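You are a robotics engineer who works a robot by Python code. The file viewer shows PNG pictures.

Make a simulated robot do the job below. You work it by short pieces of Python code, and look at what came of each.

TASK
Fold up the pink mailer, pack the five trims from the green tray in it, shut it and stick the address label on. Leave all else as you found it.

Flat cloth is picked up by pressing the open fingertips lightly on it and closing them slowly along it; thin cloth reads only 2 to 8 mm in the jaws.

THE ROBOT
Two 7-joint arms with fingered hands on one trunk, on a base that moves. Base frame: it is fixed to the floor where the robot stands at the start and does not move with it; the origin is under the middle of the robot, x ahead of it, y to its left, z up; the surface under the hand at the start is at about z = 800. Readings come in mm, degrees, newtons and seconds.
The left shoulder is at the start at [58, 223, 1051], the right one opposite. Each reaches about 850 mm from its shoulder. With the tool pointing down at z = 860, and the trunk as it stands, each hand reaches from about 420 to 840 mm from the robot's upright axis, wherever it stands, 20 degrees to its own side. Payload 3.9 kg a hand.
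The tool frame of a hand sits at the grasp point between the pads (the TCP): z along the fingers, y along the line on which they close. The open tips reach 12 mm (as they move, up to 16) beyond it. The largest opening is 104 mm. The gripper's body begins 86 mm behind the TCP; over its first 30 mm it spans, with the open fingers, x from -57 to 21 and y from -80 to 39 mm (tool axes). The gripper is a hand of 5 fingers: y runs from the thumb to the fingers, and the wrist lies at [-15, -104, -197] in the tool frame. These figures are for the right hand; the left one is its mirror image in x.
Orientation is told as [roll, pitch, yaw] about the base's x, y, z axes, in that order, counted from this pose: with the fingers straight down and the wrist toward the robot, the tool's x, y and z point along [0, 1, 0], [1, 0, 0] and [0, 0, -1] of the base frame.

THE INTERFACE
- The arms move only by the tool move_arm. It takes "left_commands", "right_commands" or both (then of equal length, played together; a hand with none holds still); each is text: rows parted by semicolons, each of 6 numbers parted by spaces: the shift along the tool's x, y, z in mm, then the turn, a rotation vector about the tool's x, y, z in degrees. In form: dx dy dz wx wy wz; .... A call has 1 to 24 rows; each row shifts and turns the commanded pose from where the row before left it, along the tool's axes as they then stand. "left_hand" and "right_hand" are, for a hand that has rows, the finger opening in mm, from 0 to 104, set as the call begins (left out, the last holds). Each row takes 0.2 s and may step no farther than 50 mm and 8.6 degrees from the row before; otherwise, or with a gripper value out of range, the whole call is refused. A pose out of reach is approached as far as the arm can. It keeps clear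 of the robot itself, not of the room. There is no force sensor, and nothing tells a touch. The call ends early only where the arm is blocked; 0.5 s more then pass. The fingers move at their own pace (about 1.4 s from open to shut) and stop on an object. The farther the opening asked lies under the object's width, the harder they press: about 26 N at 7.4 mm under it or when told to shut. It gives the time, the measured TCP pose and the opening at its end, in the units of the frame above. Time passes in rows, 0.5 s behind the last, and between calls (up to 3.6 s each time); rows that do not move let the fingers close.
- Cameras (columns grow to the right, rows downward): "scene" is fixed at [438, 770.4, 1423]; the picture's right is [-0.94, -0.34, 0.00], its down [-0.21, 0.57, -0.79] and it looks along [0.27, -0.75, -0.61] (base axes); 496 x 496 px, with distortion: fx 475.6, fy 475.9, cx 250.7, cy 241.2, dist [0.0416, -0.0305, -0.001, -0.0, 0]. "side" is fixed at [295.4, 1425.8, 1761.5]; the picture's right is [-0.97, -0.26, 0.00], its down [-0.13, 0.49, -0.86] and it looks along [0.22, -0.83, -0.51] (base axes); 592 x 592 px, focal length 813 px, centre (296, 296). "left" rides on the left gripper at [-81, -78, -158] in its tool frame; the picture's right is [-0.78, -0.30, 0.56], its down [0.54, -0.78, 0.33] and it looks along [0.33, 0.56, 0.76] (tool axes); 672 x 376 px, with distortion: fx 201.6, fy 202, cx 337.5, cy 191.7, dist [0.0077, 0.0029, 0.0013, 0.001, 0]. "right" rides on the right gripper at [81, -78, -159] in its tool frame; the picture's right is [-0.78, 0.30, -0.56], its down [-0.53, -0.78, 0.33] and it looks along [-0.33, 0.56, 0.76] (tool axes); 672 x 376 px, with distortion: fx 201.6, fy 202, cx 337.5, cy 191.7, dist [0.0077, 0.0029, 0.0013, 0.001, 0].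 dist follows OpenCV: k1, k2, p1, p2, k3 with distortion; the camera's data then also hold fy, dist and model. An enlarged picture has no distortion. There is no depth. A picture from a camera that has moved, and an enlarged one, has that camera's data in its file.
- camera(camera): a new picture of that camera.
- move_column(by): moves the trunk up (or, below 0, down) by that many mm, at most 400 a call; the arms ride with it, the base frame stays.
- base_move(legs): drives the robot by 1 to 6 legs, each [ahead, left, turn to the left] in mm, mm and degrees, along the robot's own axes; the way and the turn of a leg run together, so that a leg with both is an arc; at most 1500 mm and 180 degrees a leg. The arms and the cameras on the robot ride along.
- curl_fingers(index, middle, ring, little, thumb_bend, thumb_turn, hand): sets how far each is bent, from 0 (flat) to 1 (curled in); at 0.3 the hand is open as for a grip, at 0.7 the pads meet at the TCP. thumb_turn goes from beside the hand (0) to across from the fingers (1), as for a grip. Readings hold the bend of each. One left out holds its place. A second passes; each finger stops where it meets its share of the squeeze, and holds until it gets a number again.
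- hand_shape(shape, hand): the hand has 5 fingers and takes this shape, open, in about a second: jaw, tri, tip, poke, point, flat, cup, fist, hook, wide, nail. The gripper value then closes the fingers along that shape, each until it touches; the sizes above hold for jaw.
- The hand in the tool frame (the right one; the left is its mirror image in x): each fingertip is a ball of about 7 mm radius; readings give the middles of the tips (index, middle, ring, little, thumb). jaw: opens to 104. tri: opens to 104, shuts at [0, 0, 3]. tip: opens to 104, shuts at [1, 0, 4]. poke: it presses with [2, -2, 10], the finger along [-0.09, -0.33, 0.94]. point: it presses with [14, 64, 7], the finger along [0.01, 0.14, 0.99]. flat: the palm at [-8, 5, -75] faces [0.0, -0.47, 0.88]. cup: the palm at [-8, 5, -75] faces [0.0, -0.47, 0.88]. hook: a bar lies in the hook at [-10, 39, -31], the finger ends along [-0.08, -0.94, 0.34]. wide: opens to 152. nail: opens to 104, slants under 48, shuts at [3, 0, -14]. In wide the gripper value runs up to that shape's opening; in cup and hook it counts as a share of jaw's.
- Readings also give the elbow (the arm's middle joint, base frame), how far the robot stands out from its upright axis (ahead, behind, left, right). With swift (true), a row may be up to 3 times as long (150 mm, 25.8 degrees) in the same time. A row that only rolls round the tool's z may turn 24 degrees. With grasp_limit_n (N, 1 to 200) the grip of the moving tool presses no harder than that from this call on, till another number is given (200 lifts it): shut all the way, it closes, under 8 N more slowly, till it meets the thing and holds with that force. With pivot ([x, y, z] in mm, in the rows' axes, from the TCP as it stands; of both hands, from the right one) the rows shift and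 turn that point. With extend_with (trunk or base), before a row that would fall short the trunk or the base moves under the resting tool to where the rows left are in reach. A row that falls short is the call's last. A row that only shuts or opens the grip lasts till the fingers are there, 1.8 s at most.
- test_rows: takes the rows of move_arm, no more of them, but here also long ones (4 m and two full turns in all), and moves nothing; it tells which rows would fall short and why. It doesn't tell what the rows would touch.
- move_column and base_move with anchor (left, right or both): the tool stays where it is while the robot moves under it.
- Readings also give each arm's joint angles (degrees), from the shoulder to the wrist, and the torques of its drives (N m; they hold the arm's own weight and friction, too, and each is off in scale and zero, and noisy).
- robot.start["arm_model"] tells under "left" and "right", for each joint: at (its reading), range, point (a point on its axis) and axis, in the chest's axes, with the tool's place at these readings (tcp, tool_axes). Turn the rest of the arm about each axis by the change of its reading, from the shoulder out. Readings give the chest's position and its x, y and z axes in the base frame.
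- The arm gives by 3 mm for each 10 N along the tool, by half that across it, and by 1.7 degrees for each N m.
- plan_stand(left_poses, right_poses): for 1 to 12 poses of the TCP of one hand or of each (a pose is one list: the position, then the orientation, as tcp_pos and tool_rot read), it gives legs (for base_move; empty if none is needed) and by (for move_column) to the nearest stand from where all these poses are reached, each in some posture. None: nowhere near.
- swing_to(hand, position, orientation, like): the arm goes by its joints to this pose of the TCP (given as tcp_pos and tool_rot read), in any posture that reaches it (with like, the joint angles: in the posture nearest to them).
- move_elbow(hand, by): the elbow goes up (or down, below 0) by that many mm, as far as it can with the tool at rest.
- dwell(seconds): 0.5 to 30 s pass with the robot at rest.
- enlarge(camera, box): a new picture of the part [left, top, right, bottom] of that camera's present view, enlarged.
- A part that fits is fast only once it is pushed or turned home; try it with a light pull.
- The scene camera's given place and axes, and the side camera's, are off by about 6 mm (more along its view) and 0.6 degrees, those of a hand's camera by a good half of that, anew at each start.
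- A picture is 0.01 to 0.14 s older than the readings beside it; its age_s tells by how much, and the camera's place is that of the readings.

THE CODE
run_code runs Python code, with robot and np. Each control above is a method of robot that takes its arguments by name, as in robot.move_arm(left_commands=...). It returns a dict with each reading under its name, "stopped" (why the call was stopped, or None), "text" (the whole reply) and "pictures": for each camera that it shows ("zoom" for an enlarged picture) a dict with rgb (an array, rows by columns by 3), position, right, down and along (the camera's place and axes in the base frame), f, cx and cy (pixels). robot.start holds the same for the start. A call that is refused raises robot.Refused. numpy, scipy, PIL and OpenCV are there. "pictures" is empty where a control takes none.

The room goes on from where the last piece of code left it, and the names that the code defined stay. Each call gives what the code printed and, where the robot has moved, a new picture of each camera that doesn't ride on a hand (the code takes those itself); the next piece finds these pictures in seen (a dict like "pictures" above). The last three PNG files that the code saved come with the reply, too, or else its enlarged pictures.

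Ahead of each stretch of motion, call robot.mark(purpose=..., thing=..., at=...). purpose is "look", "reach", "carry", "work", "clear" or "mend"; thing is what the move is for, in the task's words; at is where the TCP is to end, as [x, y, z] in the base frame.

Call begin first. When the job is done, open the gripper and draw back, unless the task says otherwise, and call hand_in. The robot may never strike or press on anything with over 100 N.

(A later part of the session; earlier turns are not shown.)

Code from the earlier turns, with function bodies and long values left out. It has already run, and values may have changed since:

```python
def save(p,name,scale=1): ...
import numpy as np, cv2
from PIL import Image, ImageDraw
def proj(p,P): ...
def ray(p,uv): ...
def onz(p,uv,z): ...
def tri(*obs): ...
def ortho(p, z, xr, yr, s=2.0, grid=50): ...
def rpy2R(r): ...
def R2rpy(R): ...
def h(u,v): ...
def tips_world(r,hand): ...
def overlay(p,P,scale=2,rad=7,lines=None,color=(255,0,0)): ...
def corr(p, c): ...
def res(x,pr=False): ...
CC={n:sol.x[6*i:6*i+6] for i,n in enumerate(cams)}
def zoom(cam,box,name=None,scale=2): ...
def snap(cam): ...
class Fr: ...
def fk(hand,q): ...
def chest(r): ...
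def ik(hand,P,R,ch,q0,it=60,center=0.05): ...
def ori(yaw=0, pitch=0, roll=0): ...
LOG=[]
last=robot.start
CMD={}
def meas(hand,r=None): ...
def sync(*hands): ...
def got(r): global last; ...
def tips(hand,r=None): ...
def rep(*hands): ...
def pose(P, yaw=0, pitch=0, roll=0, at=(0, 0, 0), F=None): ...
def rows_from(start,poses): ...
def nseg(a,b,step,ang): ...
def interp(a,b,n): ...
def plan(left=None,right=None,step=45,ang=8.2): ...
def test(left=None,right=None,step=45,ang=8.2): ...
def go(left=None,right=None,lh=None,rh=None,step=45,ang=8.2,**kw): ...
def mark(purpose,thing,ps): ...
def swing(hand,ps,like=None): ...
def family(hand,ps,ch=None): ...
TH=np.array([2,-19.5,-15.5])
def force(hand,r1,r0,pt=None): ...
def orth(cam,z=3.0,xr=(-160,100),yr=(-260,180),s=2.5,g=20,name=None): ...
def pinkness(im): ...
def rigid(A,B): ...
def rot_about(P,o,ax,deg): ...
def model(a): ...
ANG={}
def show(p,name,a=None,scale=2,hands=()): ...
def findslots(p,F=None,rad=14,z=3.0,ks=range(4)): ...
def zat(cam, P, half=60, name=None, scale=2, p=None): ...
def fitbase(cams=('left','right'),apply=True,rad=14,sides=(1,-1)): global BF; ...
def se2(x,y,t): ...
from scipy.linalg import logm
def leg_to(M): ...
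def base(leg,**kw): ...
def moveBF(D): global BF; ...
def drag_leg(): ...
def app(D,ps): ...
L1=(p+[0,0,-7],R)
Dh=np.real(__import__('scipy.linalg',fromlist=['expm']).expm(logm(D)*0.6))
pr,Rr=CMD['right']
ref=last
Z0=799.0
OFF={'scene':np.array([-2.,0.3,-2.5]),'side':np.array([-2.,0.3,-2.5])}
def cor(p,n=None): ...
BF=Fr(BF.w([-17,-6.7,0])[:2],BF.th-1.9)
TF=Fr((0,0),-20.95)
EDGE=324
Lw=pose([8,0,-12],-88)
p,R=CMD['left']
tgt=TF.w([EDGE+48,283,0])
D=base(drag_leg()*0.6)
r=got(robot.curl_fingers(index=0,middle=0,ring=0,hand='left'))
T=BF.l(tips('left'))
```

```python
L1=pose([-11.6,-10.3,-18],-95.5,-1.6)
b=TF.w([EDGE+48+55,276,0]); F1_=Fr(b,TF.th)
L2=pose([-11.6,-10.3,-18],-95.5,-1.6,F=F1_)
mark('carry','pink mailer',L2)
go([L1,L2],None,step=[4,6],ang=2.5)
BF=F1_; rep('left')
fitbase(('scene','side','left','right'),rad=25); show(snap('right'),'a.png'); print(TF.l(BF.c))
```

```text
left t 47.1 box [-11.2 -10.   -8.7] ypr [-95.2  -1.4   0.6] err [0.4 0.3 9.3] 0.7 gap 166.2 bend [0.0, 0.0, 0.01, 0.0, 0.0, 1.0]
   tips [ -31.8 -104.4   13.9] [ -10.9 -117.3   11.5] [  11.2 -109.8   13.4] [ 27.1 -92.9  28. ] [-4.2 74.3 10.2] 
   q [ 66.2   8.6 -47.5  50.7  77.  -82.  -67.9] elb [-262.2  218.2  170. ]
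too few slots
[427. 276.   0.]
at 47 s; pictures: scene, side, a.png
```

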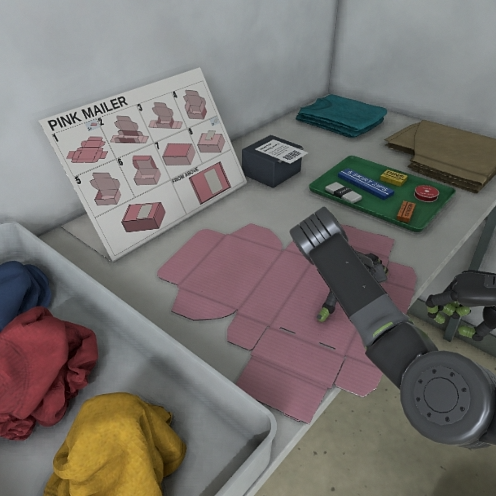

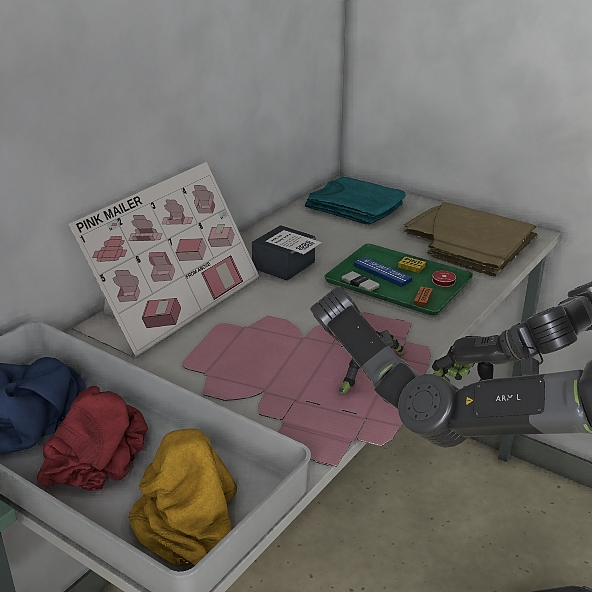

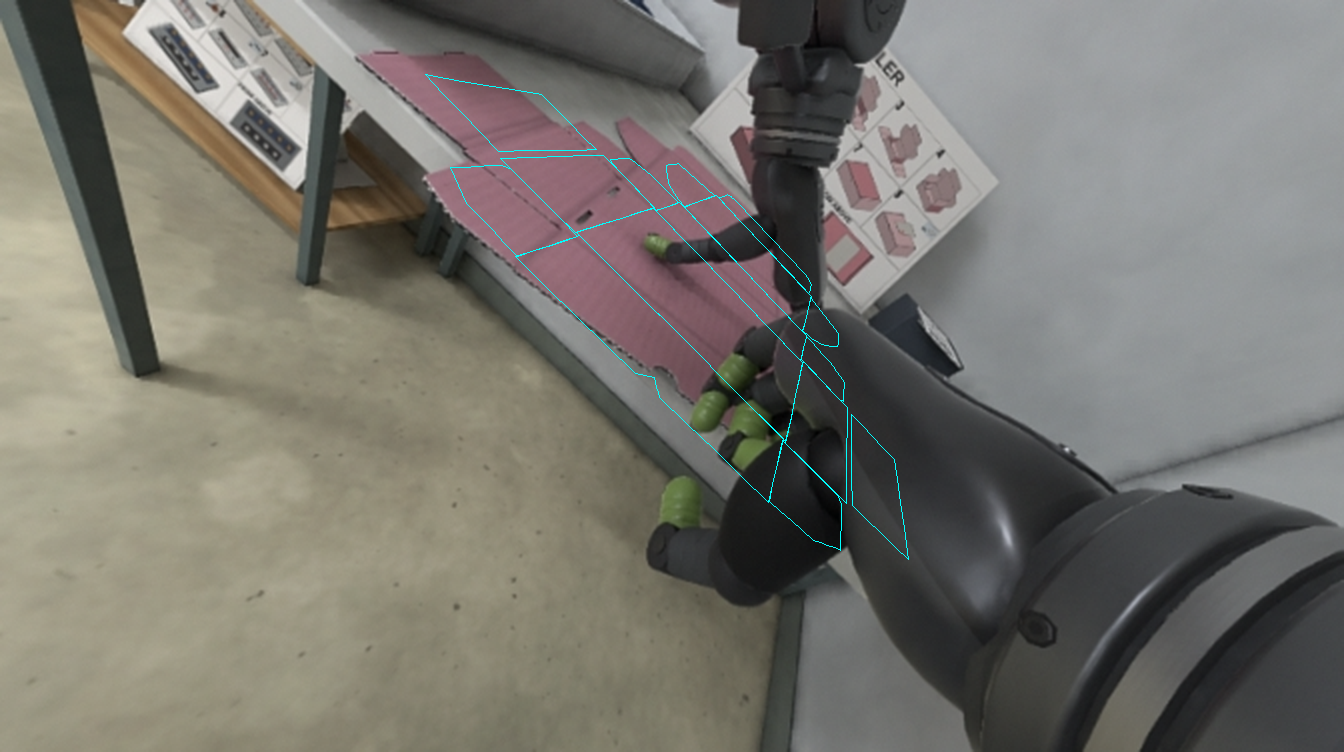

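```python
BF=Fr(Fr([516.5,134.1],-8.32).w([-3,-10,0])[:2],-8.5)
fitbase(('scene','side','left','right'),rad=18); print(TF.l(BF.c))
rep()
for y in(-60,-30,0,30,60): print(y,'overhang',round(EDGE-TF.l(BF.w([-136,y,0]))[0],1))
show(snap('right'),'a.png')
Image.fromarray(ortho(TF.cam(snap('side')),0,(250,520),(0,600),2,20)).save('b.png')
def arc(th,r,off=9.5):
    # thumb-tip centre for the front wall at angle th, touching its outer face at radius r
    t=np.radians(th); return np.array([-68.5-r*np.cos(t)-off*np.sin(t),1.5+r*np.sin(t)-off*np.cos(t)])
def fp(th,r,y,yaw=0,pitch=42):
    x,z=arc(th,r); return pose([x,y,z],yaw,pitch,at=TH)
path=[pose([-165,-22,-11],0,42,at=TH),pose([-129,-22,-11],0,42,at=TH)]+[fp(t,58,-22) for t in(15,30,50,70,90,110,125)]
test(right=path)
```

```text
scene 2 2.8 1.3 0.95
   scene 3 3.2 0.3 0.96
   side 2 3.2 1.3 0.95
   side 3 2.8 0.7 0.95
   left 1 4.2 2.0 0.92
   right 2 3.2 1.0 0.95
   right 3 2.8 0.0 0.96
shift [3.6 1. ] turn 0.34 resid 1.2
BF [515.8 125.1 799. ] -8.16
[437.  301.2   0. ]
left t 47.1 box [-28.5 -29.6  -8.7] ypr [-107.9   -1.4    0.6] err [0.4 0.3 9.3] 0.7 gap 166.2 bend [0.0, 0.0, 0.01, 0.0, 0.0, 1.0]
   tips [ -69.4 -117.2   13.9] [ -51.9 -134.4   11.5] [ -28.7 -132.    13.4] [  -9.5 -119.    28. ] [-3.  51.  10.2] 
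   q [ 66.2   8.6 -47.5  50.7  77.  -82.  -67.9] elb [-222.7  248.4  170. ]
right t 47.1 box [-203.1  -10.9   24.5] ypr [ 3.6 15.9  0.3] err [-0.4  1.2 -0.6] 0.4 gap 24.2 bend [0.71, 0.93, 0.95, 0.96, 0.5, 1.0]
   tips [-189.    -8.1   43.1] [-219.8  -21.1   68.3] [-222.7  -37.    76. ] [-224.9  -50.1   81.8] [-226.7  -10.5   33.1] 
   q [ 49.3  24.3 -75.2 128.3   1.6 -90.4  66.8] elb [-427.7 -316.8  100.1]
-60 overhang 6.4
-30 overhang 13.0
0 overhang 19.7
30 overhang 26.3
60 overhang 32.9
every row is in reach
right fingertips at the last pose, as now bent (base frame): [[498.0, 108.0, 878.0], [458.0, 102.0, 887.0], [448.0, 87.0, 891.0], [441.0, 76.0, 895.0], [469.0, 112.0, 852.0]]
at 47 s; pictures: scene, side, a.png, b.png
```

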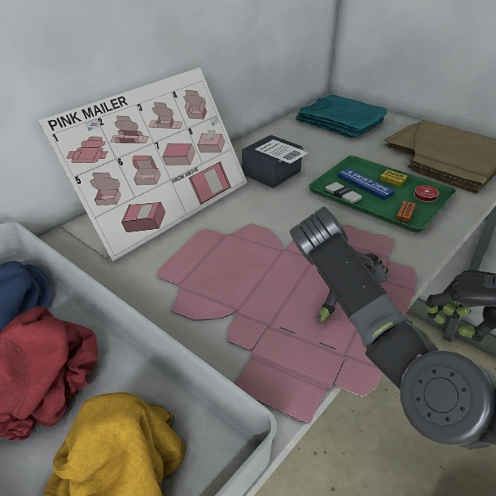

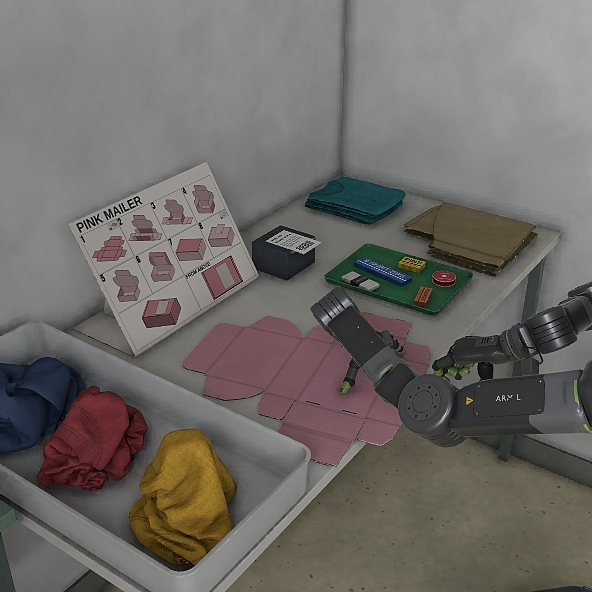

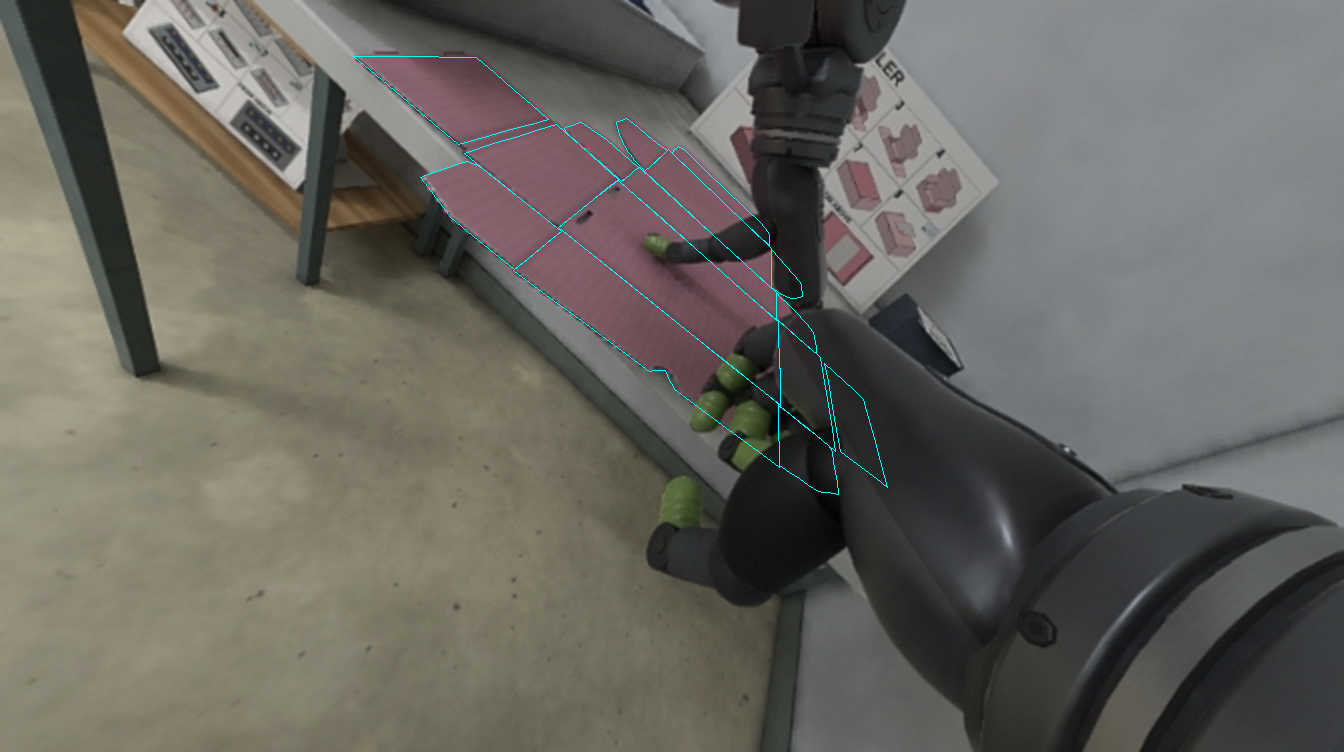

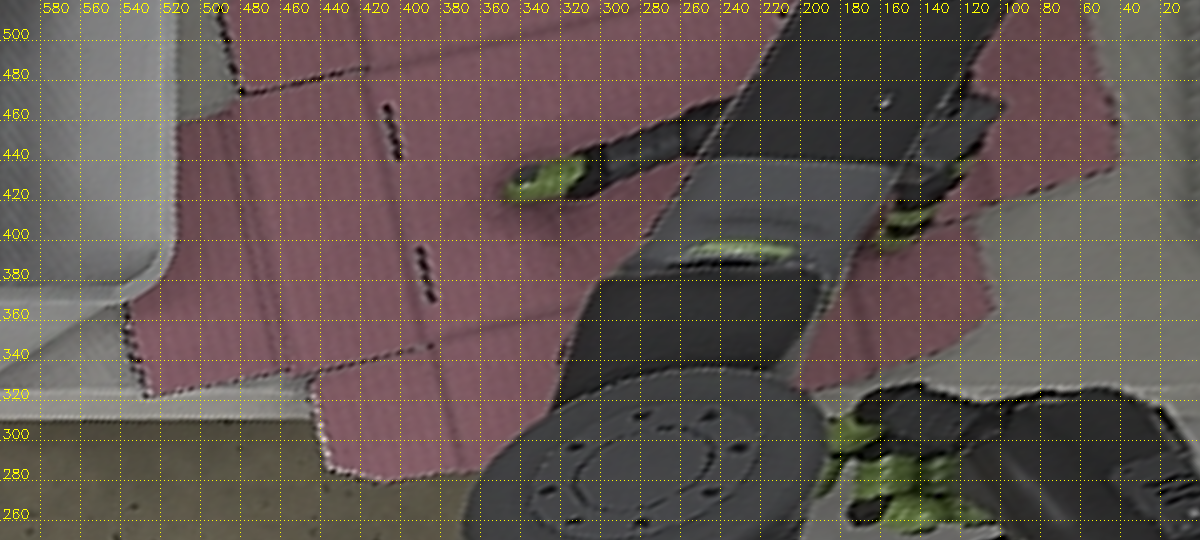

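```python
Lh=pose([30,14,-18],-97,-2)
p,R=CMD['left']
mark('reach','pink mailer front wall',pose([-127,24,-11],10,42,at=TH))
go([(p+[0,0,24],R),pose([30,14,6],-97,-2),Lh],[pose([-205,-3,22],6,24,at=TH),pose([-165,24,-11],10,42,at=TH),pose([-127,24,-11],10,42,at=TH)],step=[15,30,10])
rep(); ref=last
save(snap('right'),'a.png',2)
mark('work','pink mailer front wall',fp(45,56,24,10))
go(None,[pose([-127,24,0],10,42,at=TH)]+[fp(t,56,24,10) for t in(20,32,45)],step=12)
rep('right'); print(force('right',last,ref,TH))
ANG['F']=45; show(snap('right'),'b.png'); show(snap('left'),'c.png')
```

```text
left t 49.4 box [30.3 13.5 -8.3] ypr [-97.1  -1.6   0.6] err [ 0.3 -0.5  9.7] 0.7 gap 166.0 bend [0.0, 0.0, 0.01, 0.0, 0.0, 1.0]
   tips [  6.5 -80.3  14. ] [ 28.2 -95.3  10.8] [ 49.3 -87.2  13.4] [ 65.7 -70.9  28.1] [39.2 96.8 11. ] 
   q [ 70.3   9.1 -44.2  38.   75.8 -78.6 -70.1] elb [-217.3  249.6  194.6]
right t 49.4 box [-104.3   28.7   -9.3] ypr [10.2 41.9  0.1] err [-2.1  2.4  0.2] 0.3 gap 24.2 bend [0.71, 0.93, 0.95, 0.96, 0.5, 1.0]
   tips [-100.1   31.5   13.7] [-137.    13.7   22.5] [-141.    -2.9   27.8] [-143.9  -16.5   31.6] [-129.2   26.3  -11.9] 
   q [ 44.8  21.  -81.3 104.7 -34.2 -57.7  82.1] elb [-437.5 -298.1   79.4]
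right t 51.1 box [-91.9  28.8  35.3] ypr [10.2 41.9  0.1] err [-1.9  2.4 -0.6] 0.3 gap 24.8 bend [0.71, 0.93, 0.95, 0.96, 0.5, 1.0]
   tips [-87.7  31.5  58.3] [-124.6   13.8   67.1] [-128.6   -2.8   72.4] [-131.5  -16.4   76.2] [-116.8   26.1   32. ] 
   q [ 49.4  20.6 -79.5 108.4 -26.7 -60.7  77.3] elb [-418.  -298.4   98. ]
(array([7.7, 3.6, 1.7]), array([ 0.5, -0.1, -0. ,  0. ,  0.2, -0.1, -0.1]))
at 51 s; pictures: scene, side, a.png, b.png, c.png
```

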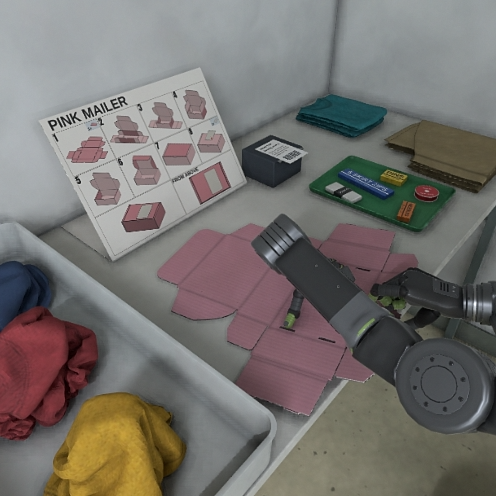

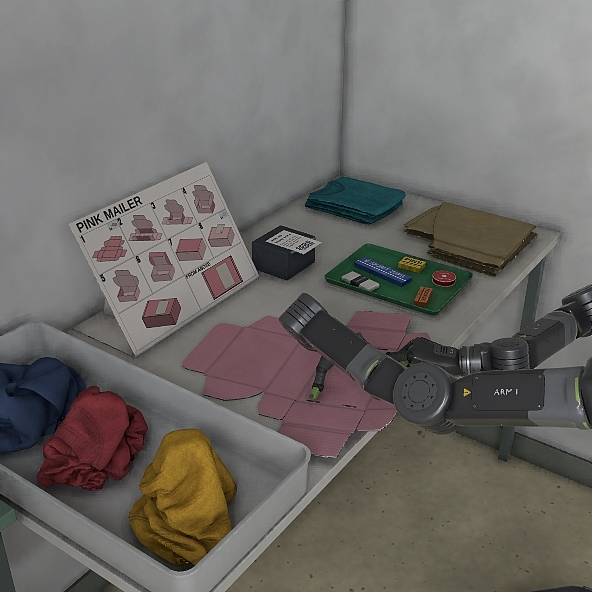

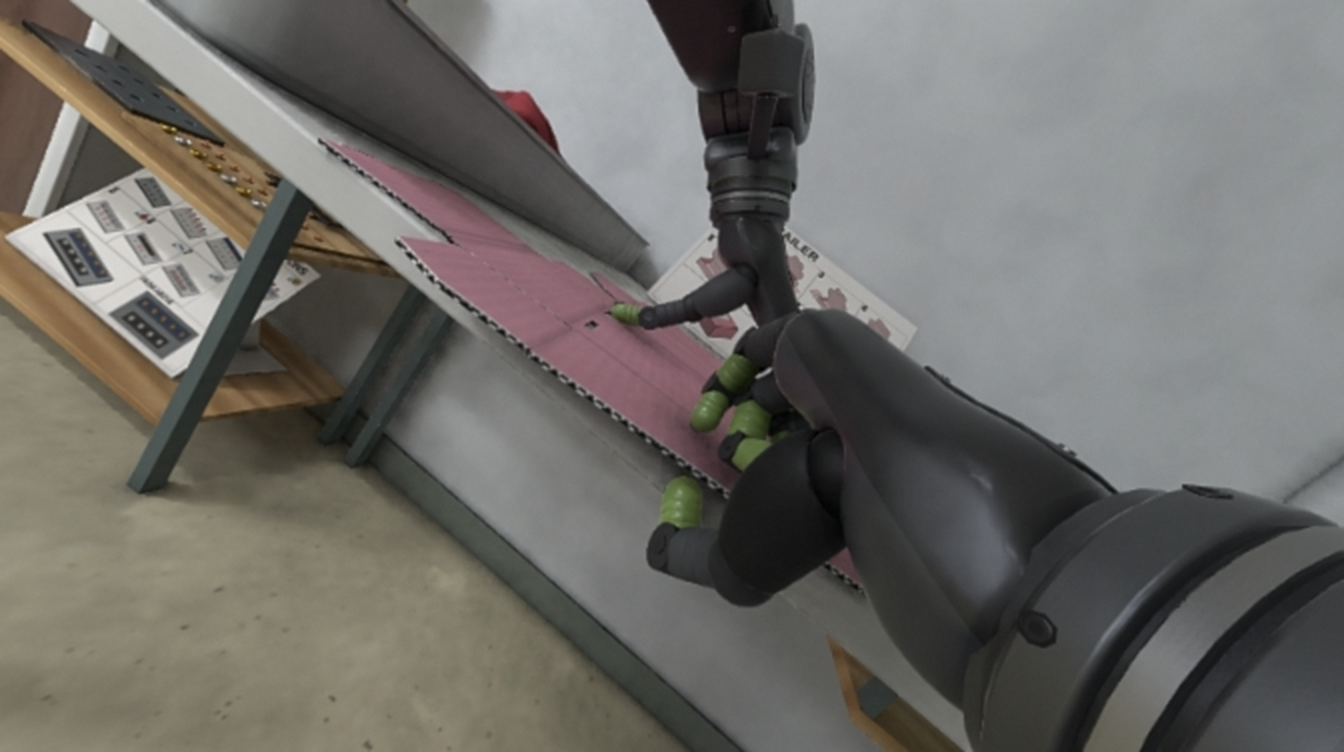

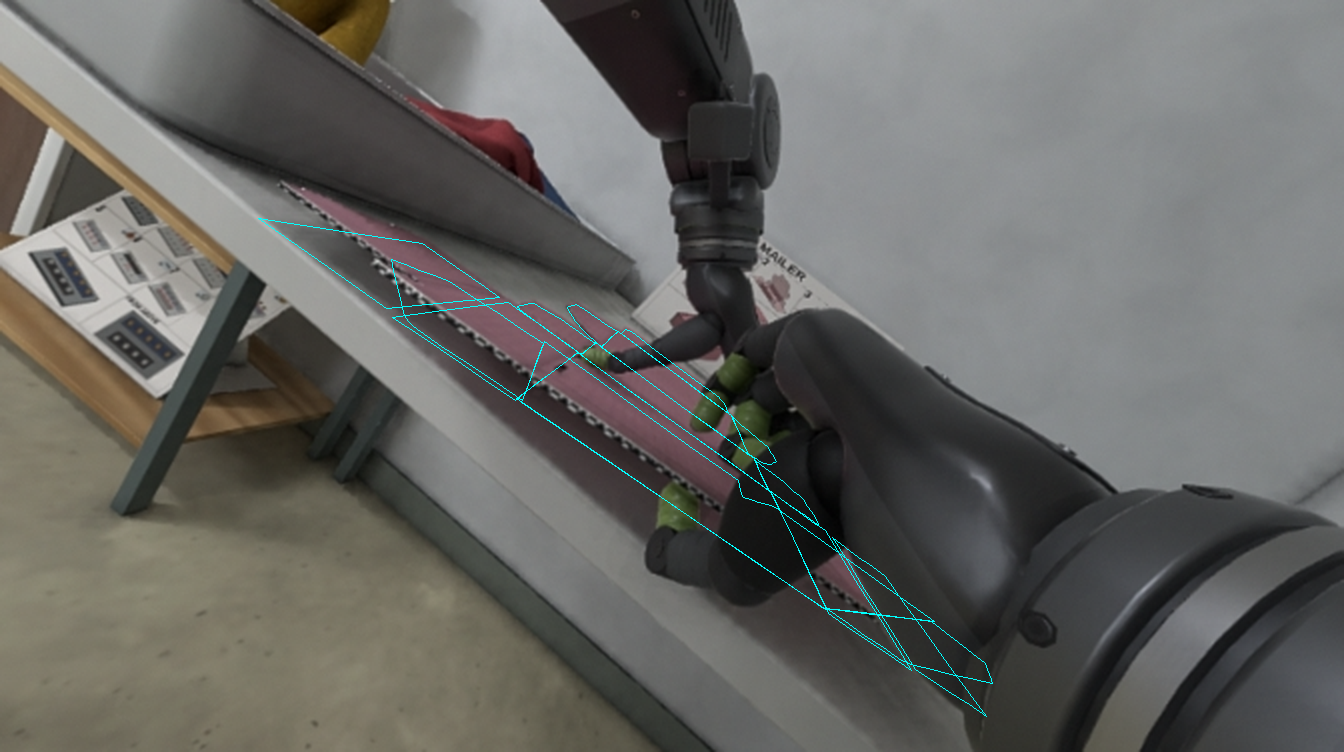

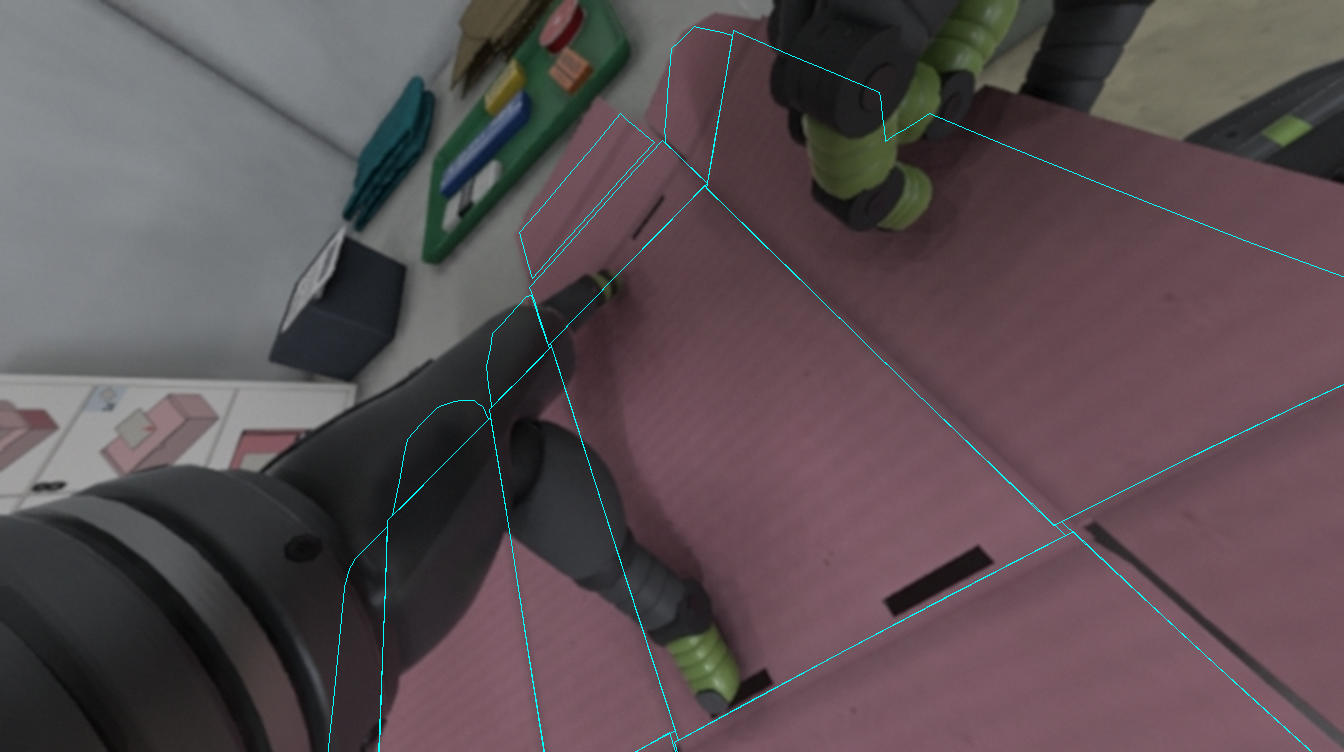

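```python
rep(); print(force('left',last,ref))
a=zat('scene',[-40,170,15],110,'a.png'); b=zat('side',[-20,120,15],150,'b.png')
c=zat('right',[-70,150,15],90,'c.png')
```

```text
left t 51.1 box [31.3 12.7 -3. ] ypr [-97.   -0.7   0.9] err [ 1.3 -1.3 15. ] 1.6 gap 166.6 bend [0.0, 0.0, 0.01, 0.0, 0.0, 1.0]
   tips [  7.7 -82.2  20.8] [ 29.1 -94.9  16.9] [ 50.4 -87.6  20.4] [ 66.7 -71.   34.9] [41.9 97.4 15.4] 
   q [ 70.3   9.3 -43.8  38.4  76.2 -78.6 -70. ] elb [-211.9  250.7  194.8]
right t 51.1 box [-91.9  28.8  35.3] ypr [10.2 41.9  0.1] err [-1.9  2.4 -0.6] 0.3 gap 24.8 bend [0.71, 0.93, 0.95, 0.96, 0.5, 1.0]
   tips [-87.7  31.5  58.3] [-124.6   13.8   67.1] [-128.6   -2.8   72.4] [-131.5  -16.4   76.2] [-116.8   26.1   32. ] 
   q [ 49.4  20.6 -79.5 108.4 -26.7 -60.7  77.3] elb [-418.  -298.4   98. ]
(array([-1.7, -0.2, -7. ]), array([ 0. ,  0.3, -0.5,  0.4,  0. ,  0. , -0.1]))
at 51 s; pictures: a.png, b.png, c.png
```

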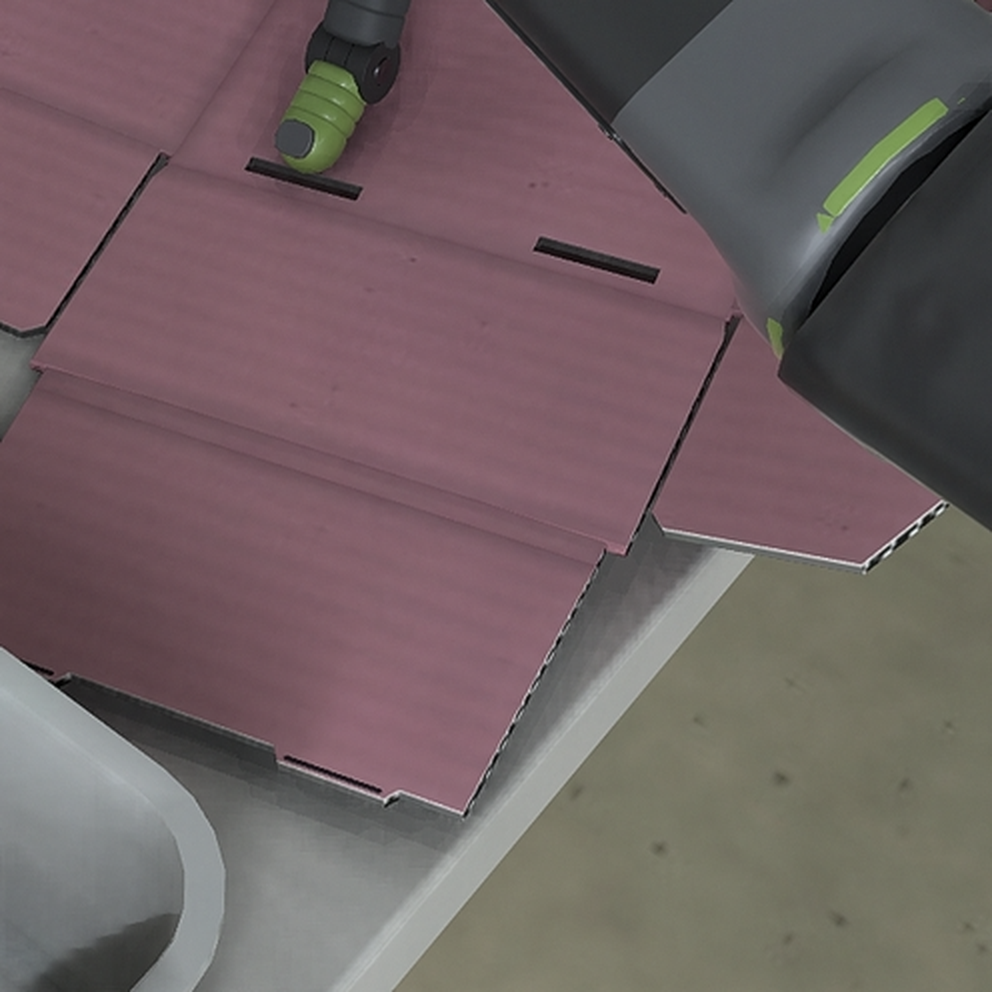

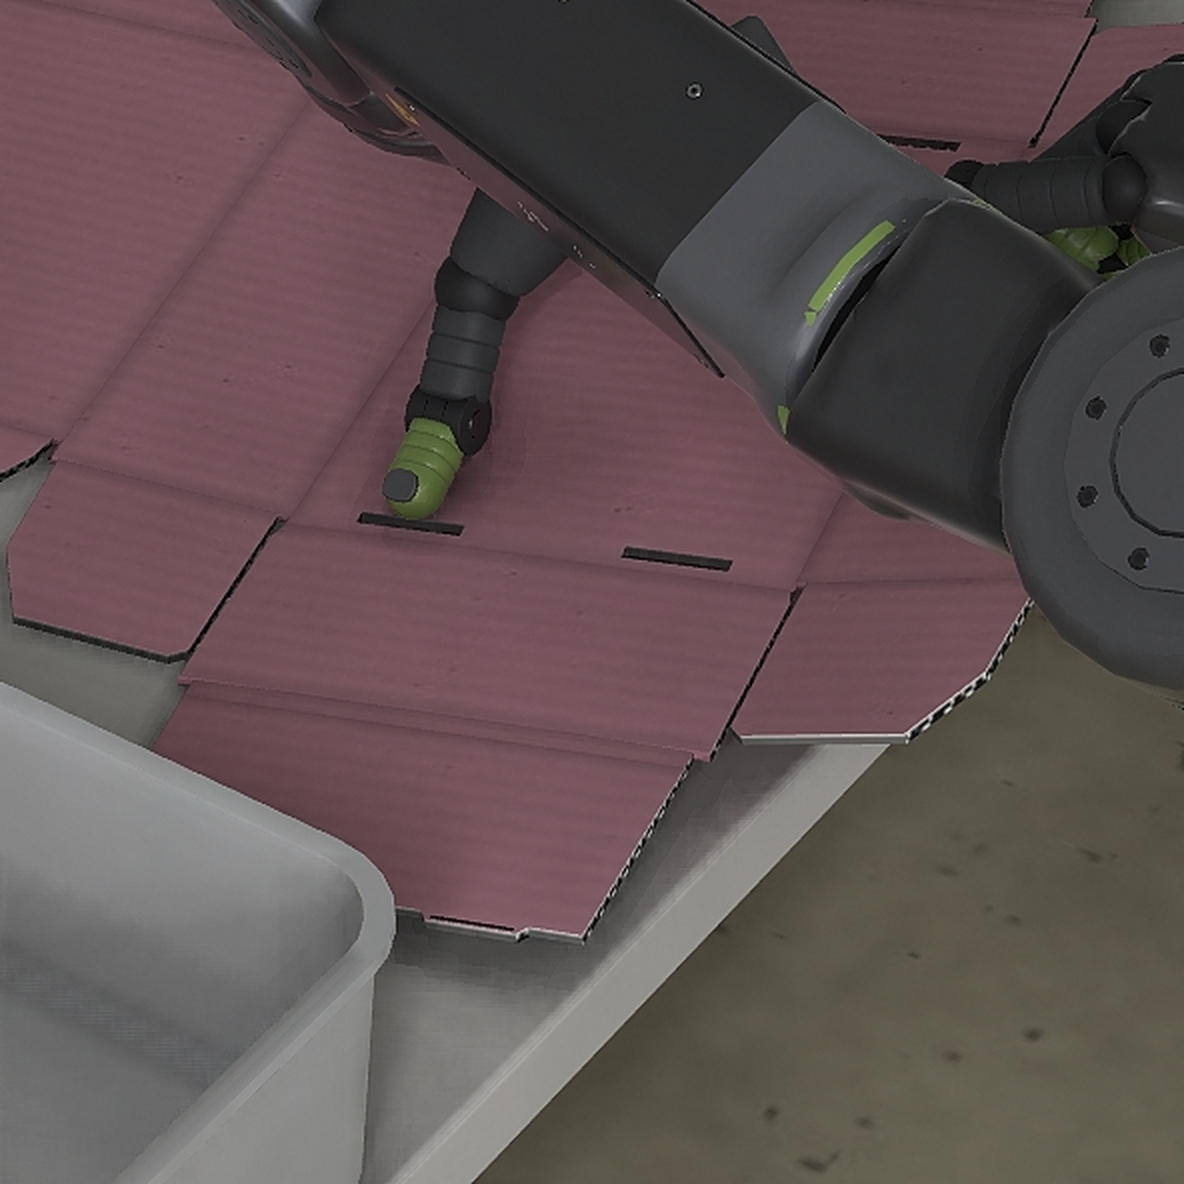

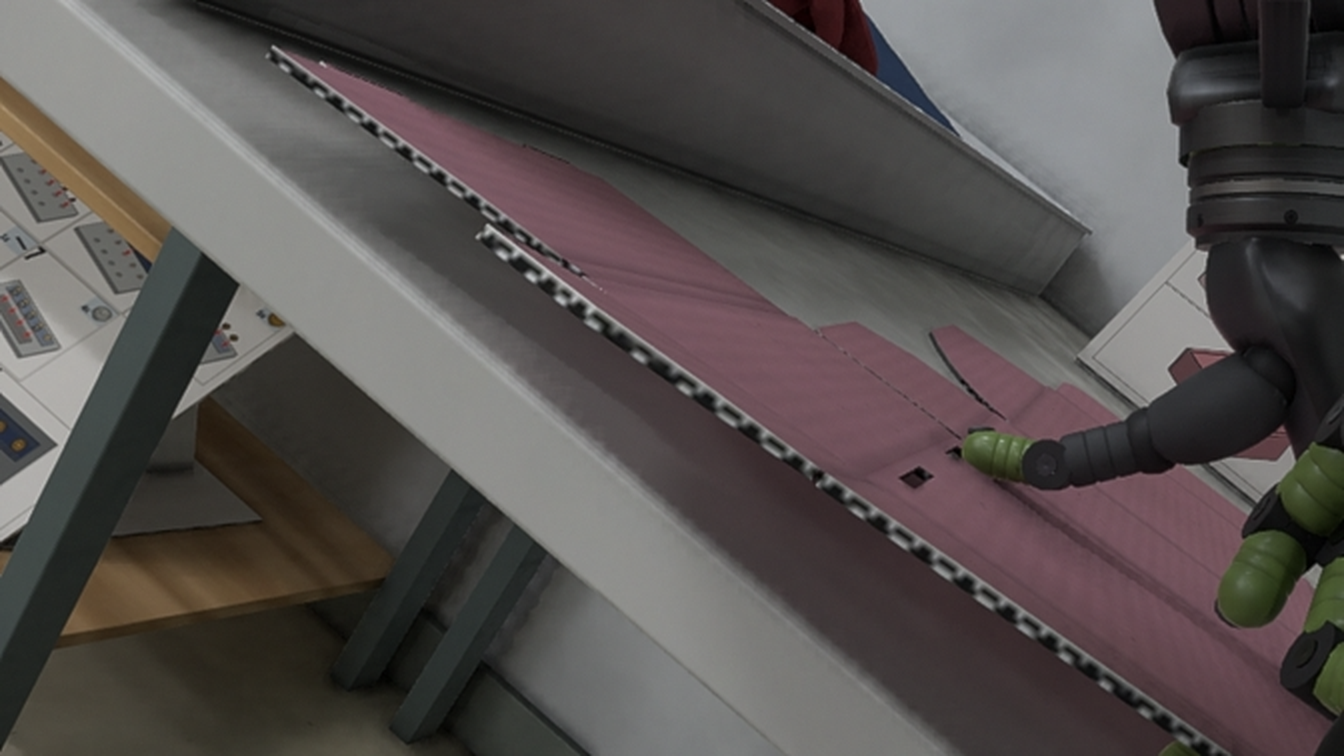

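```python
Lh=pose([30,14,-30],-97,-2)
go([Lh],None,step=4)
rep(); print(force('left',last,ref),force('right',last,LOG[-2],TH))
show(snap('right'),'b.png'); show(snap('left'),'c.png')
```

```text
left t 52.2 box [31.6 12.7 -8.4] ypr [-96.8  -2.3   1.2] err [ 1.6 -1.3 21.6] 1.2 gap 171.0 bend [0.0, 0.0, 0.0, 0.0, 0.0, 1.0]
   tips [  7.1 -86.3  17.6] [  28.2 -100.5   13.7] [ 50.8 -88.1  12.4] [ 67.  -71.9  27.5] [40.6 96.4 11.5] 
   q [ 70.8   8.5 -44.6  36.8  75.  -78.1 -70.1] elb [-213.1  247.7  195.2]
right t 52.2 box [-92.   29.   35.4] ypr [10.2 42.1  0.1] err [-2.1  2.7 -0.5] 0.3 gap 24.8 bend [0.71, 0.93, 0.95, 0.96, 0.5, 1.0]
   tips [-87.9  31.8  58.4] [-124.8   14.    67. ] [-128.9   -2.5   72.3] [-131.8  -16.2   76.2] [-117.4   25.6   31.9] 
   q [ 49.4  20.6 -79.5 108.1 -26.9 -60.5  77.5] elb [-418.  -298.4   98. ]
(array([ -1.1,  -5.6, -18.3]), array([ 0.9,  0.1, -1.2, -0.2,  0.2,  0. , -0.1])) (array([-1.9, -1.2,  2.2]), array([ 0.4,  0.6,  0.1,  0.1,  0.2,  0.2, -0. ]))
at 52 s; pictures: scene, side, b.png, c.png
```

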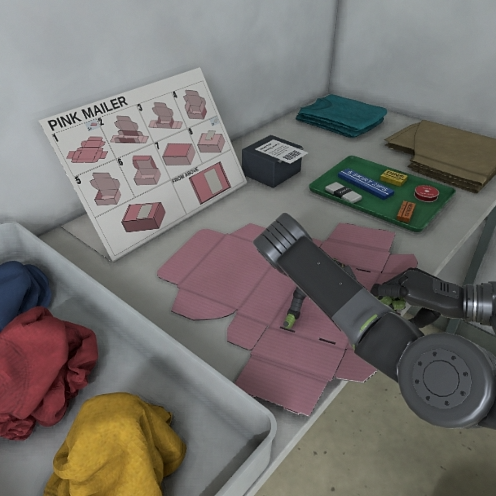

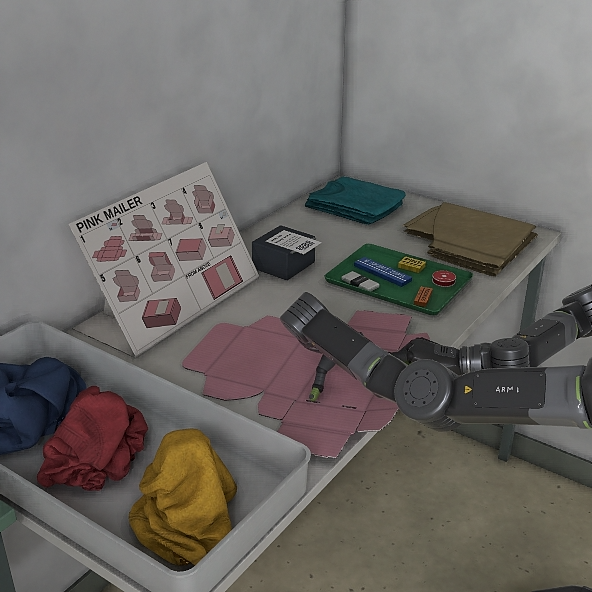

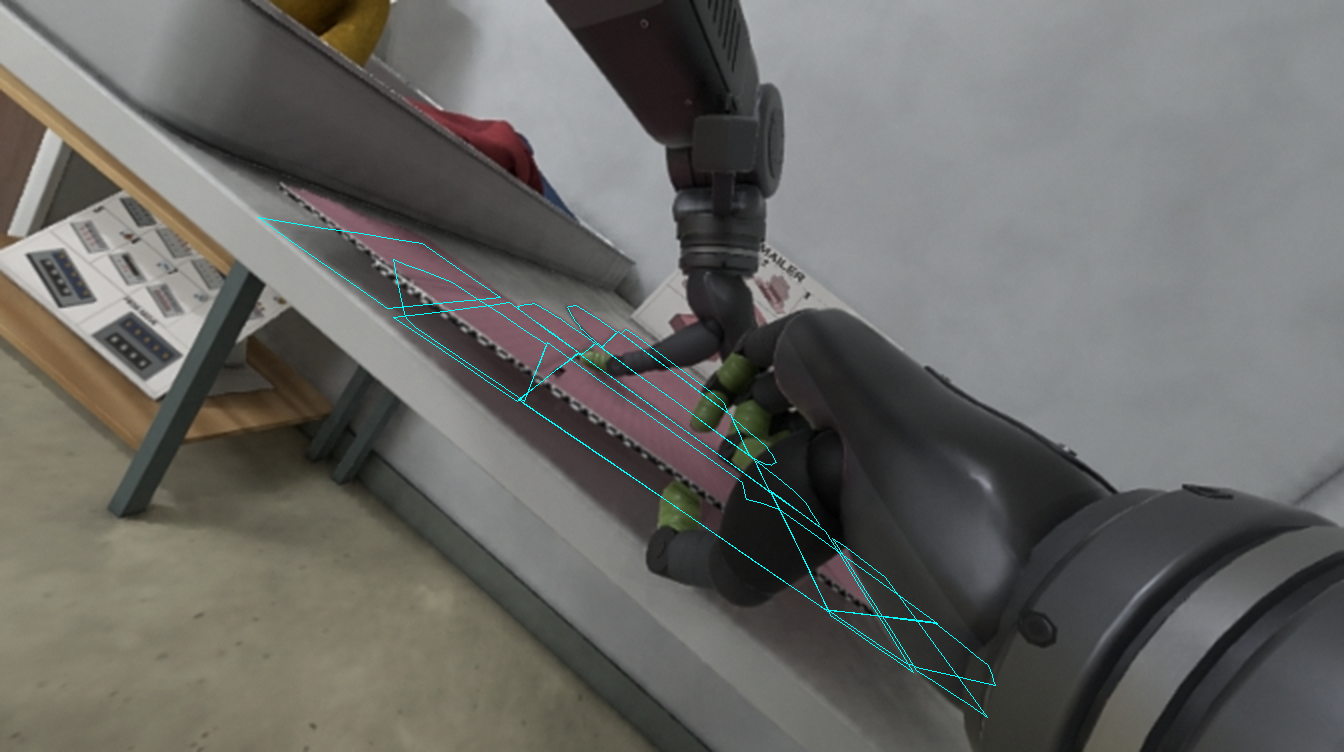

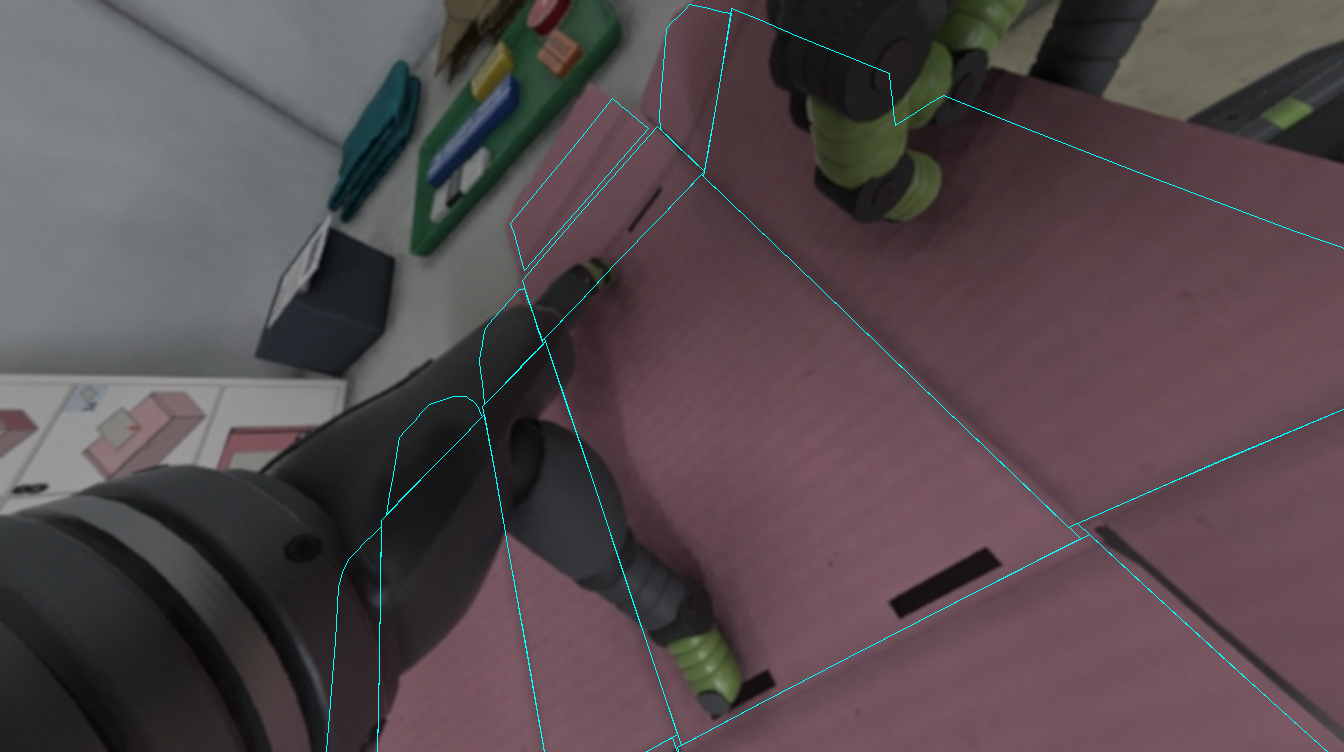

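```python
mark('mend','pink mailer front wall',pose([-15,12,-8],-92,-2))
go([pose([30,14,-4],-97,-2),pose([22,14,14],-96,-2),pose([-15,12,20],-92,-2),pose([-15,12,-26],-92,-2)],None,step=[13,20,25,7])
rep(); print(force('left',last,ref))
show(snap('right'),'b.png'); show(snap('left'),'c.png')
```

```text
left t 55.2 box [-15.   11.4 -10.1] ypr [-92.   -1.6   0.6] err [ 0.  -0.6 15.9] 0.7 gap 167.1 bend [0.0, 0.0, 0.0, 0.0, 0.0, 1.0]
   tips [-31.3 -85.6  12. ] [ -9.  -97.2   9.9] [ 12.9 -87.2  11.6] [ 27.8 -69.5  26.3] [-14.2  95.7   9. ] 
   q [ 61.7  16.8 -46.2  62.6  73.2 -76.4 -51.6] elb [-234.7  298.3  151.7]
right t 55.2 box [-91.4  29.2  34.2] ypr [10.2 42.1  0.1] err [-1.4  2.9 -1.7] 0.3 gap 25.2 bend [0.71, 0.93, 0.95, 0.96, 0.5, 1.0]
   tips [-87.2  32.   57.2] [-124.2   14.2   65.8] [-128.2   -2.3   71.1] [-131.1  -16.    75. ] [-116.8   28.5   31.8] 
   q [ 49.5  20.6 -79.4 108.1 -26.8 -60.5  77.4] elb [-418.2 -297.5   94.6]
(array([  2. ,  -1.1, -10.6]), array([-0.8,  0.7,  0.4,  0.1,  0.2,  0.1, -0. ]))
at 56 s; pictures: scene, side, b.png, c.png
```

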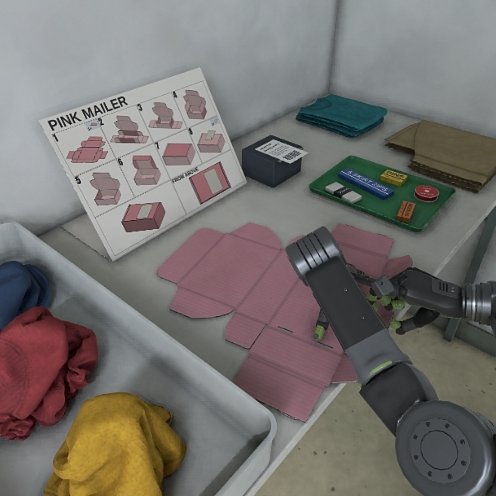

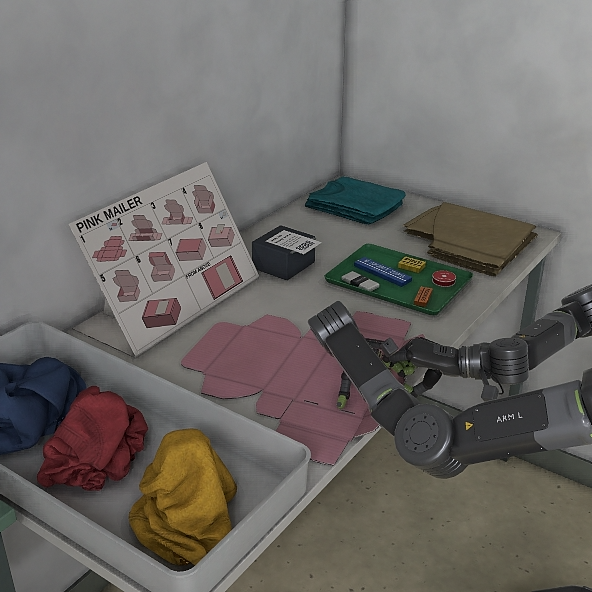

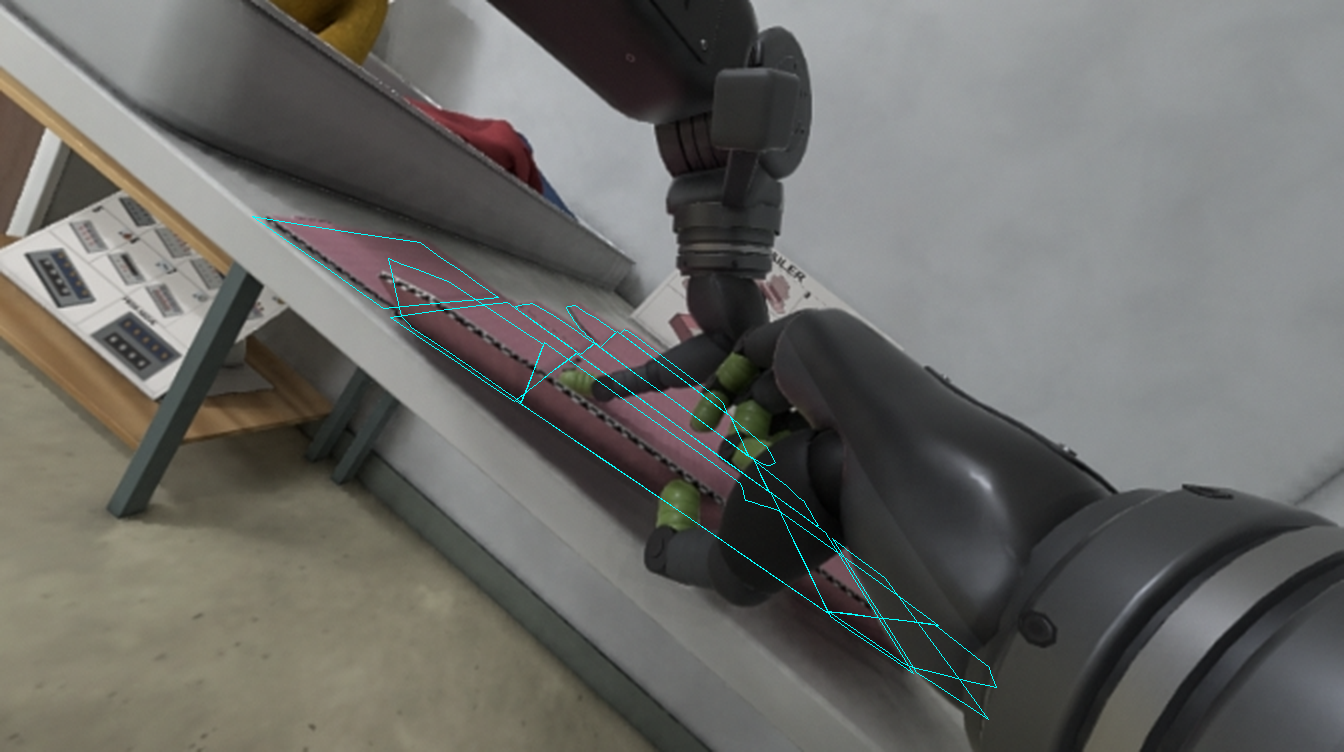

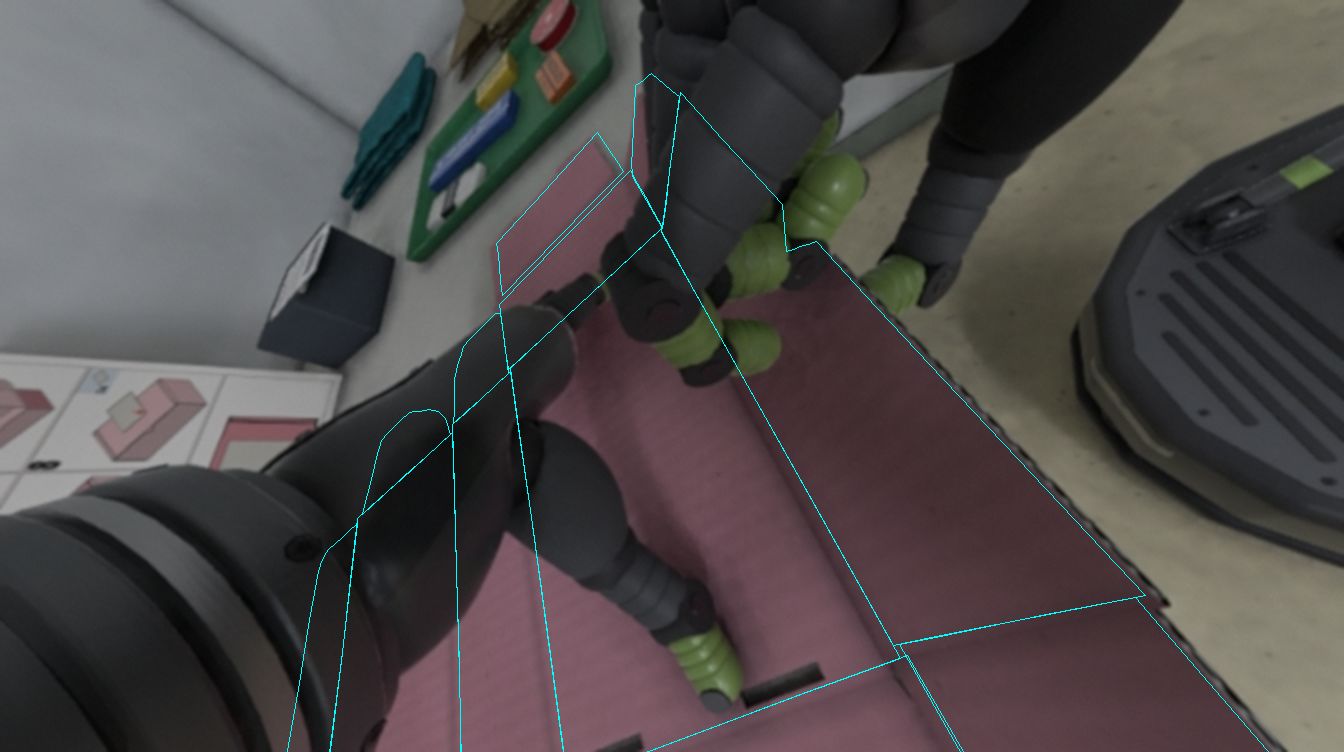

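```python
fitbase(('scene','side','left'))
mark('work','pink mailer front wall',fp(80,56,24,10))
go(None,[fp(t,56,24,10) for t in(56,68,80)],step=12)
rep('right'); r80=last
ANG['F']=80; show(snap('left'),'a.png')
go(None,[fp(t,57,24,10) for t in(65,50,38)],step=15)
print(force('right',r80,last,TH))
ANG['F']=50; show(snap('right'),'b.png'); show(snap('left'),'c.png')
```

```text
scene 2 4.2 -0.3 0.96
   scene 3 4.5 -0.3 0.82
   side 2 4.2 -0.3 0.95
   side 3 4.2 0.0 0.82
shift [ 4.  -0.2] turn -0.13 resid 0.2
BF [519.7 124.3 799. ] -8.29
right t 57.0 box [-65.5  30.   56.4] ypr [10.3 42.1  0.2] err [-2.8  3.7 -0.1] 0.5 gap 24.1 bend [0.71, 0.93, 0.95, 0.96, 0.5, 1.0]
   tips [-61.4  32.7  79.4] [-98.3  14.8  88. ] [-102.3   -1.8   93.3] [-105.1  -15.4   97.1] [-90.4  27.5  54.8] 
   q [ 54.1  19.  -78.  104.9 -21.4 -58.9  76. ] elb [-399.6 -296.3  112.2]
(array([ 3.4, -1. ,  3.3]), array([ 0.8,  0.1, -0. ,  0. ,  0.3, -0. , -0.1]))
at 59 s; pictures: scene, side, a.png, b.png, c.png
```

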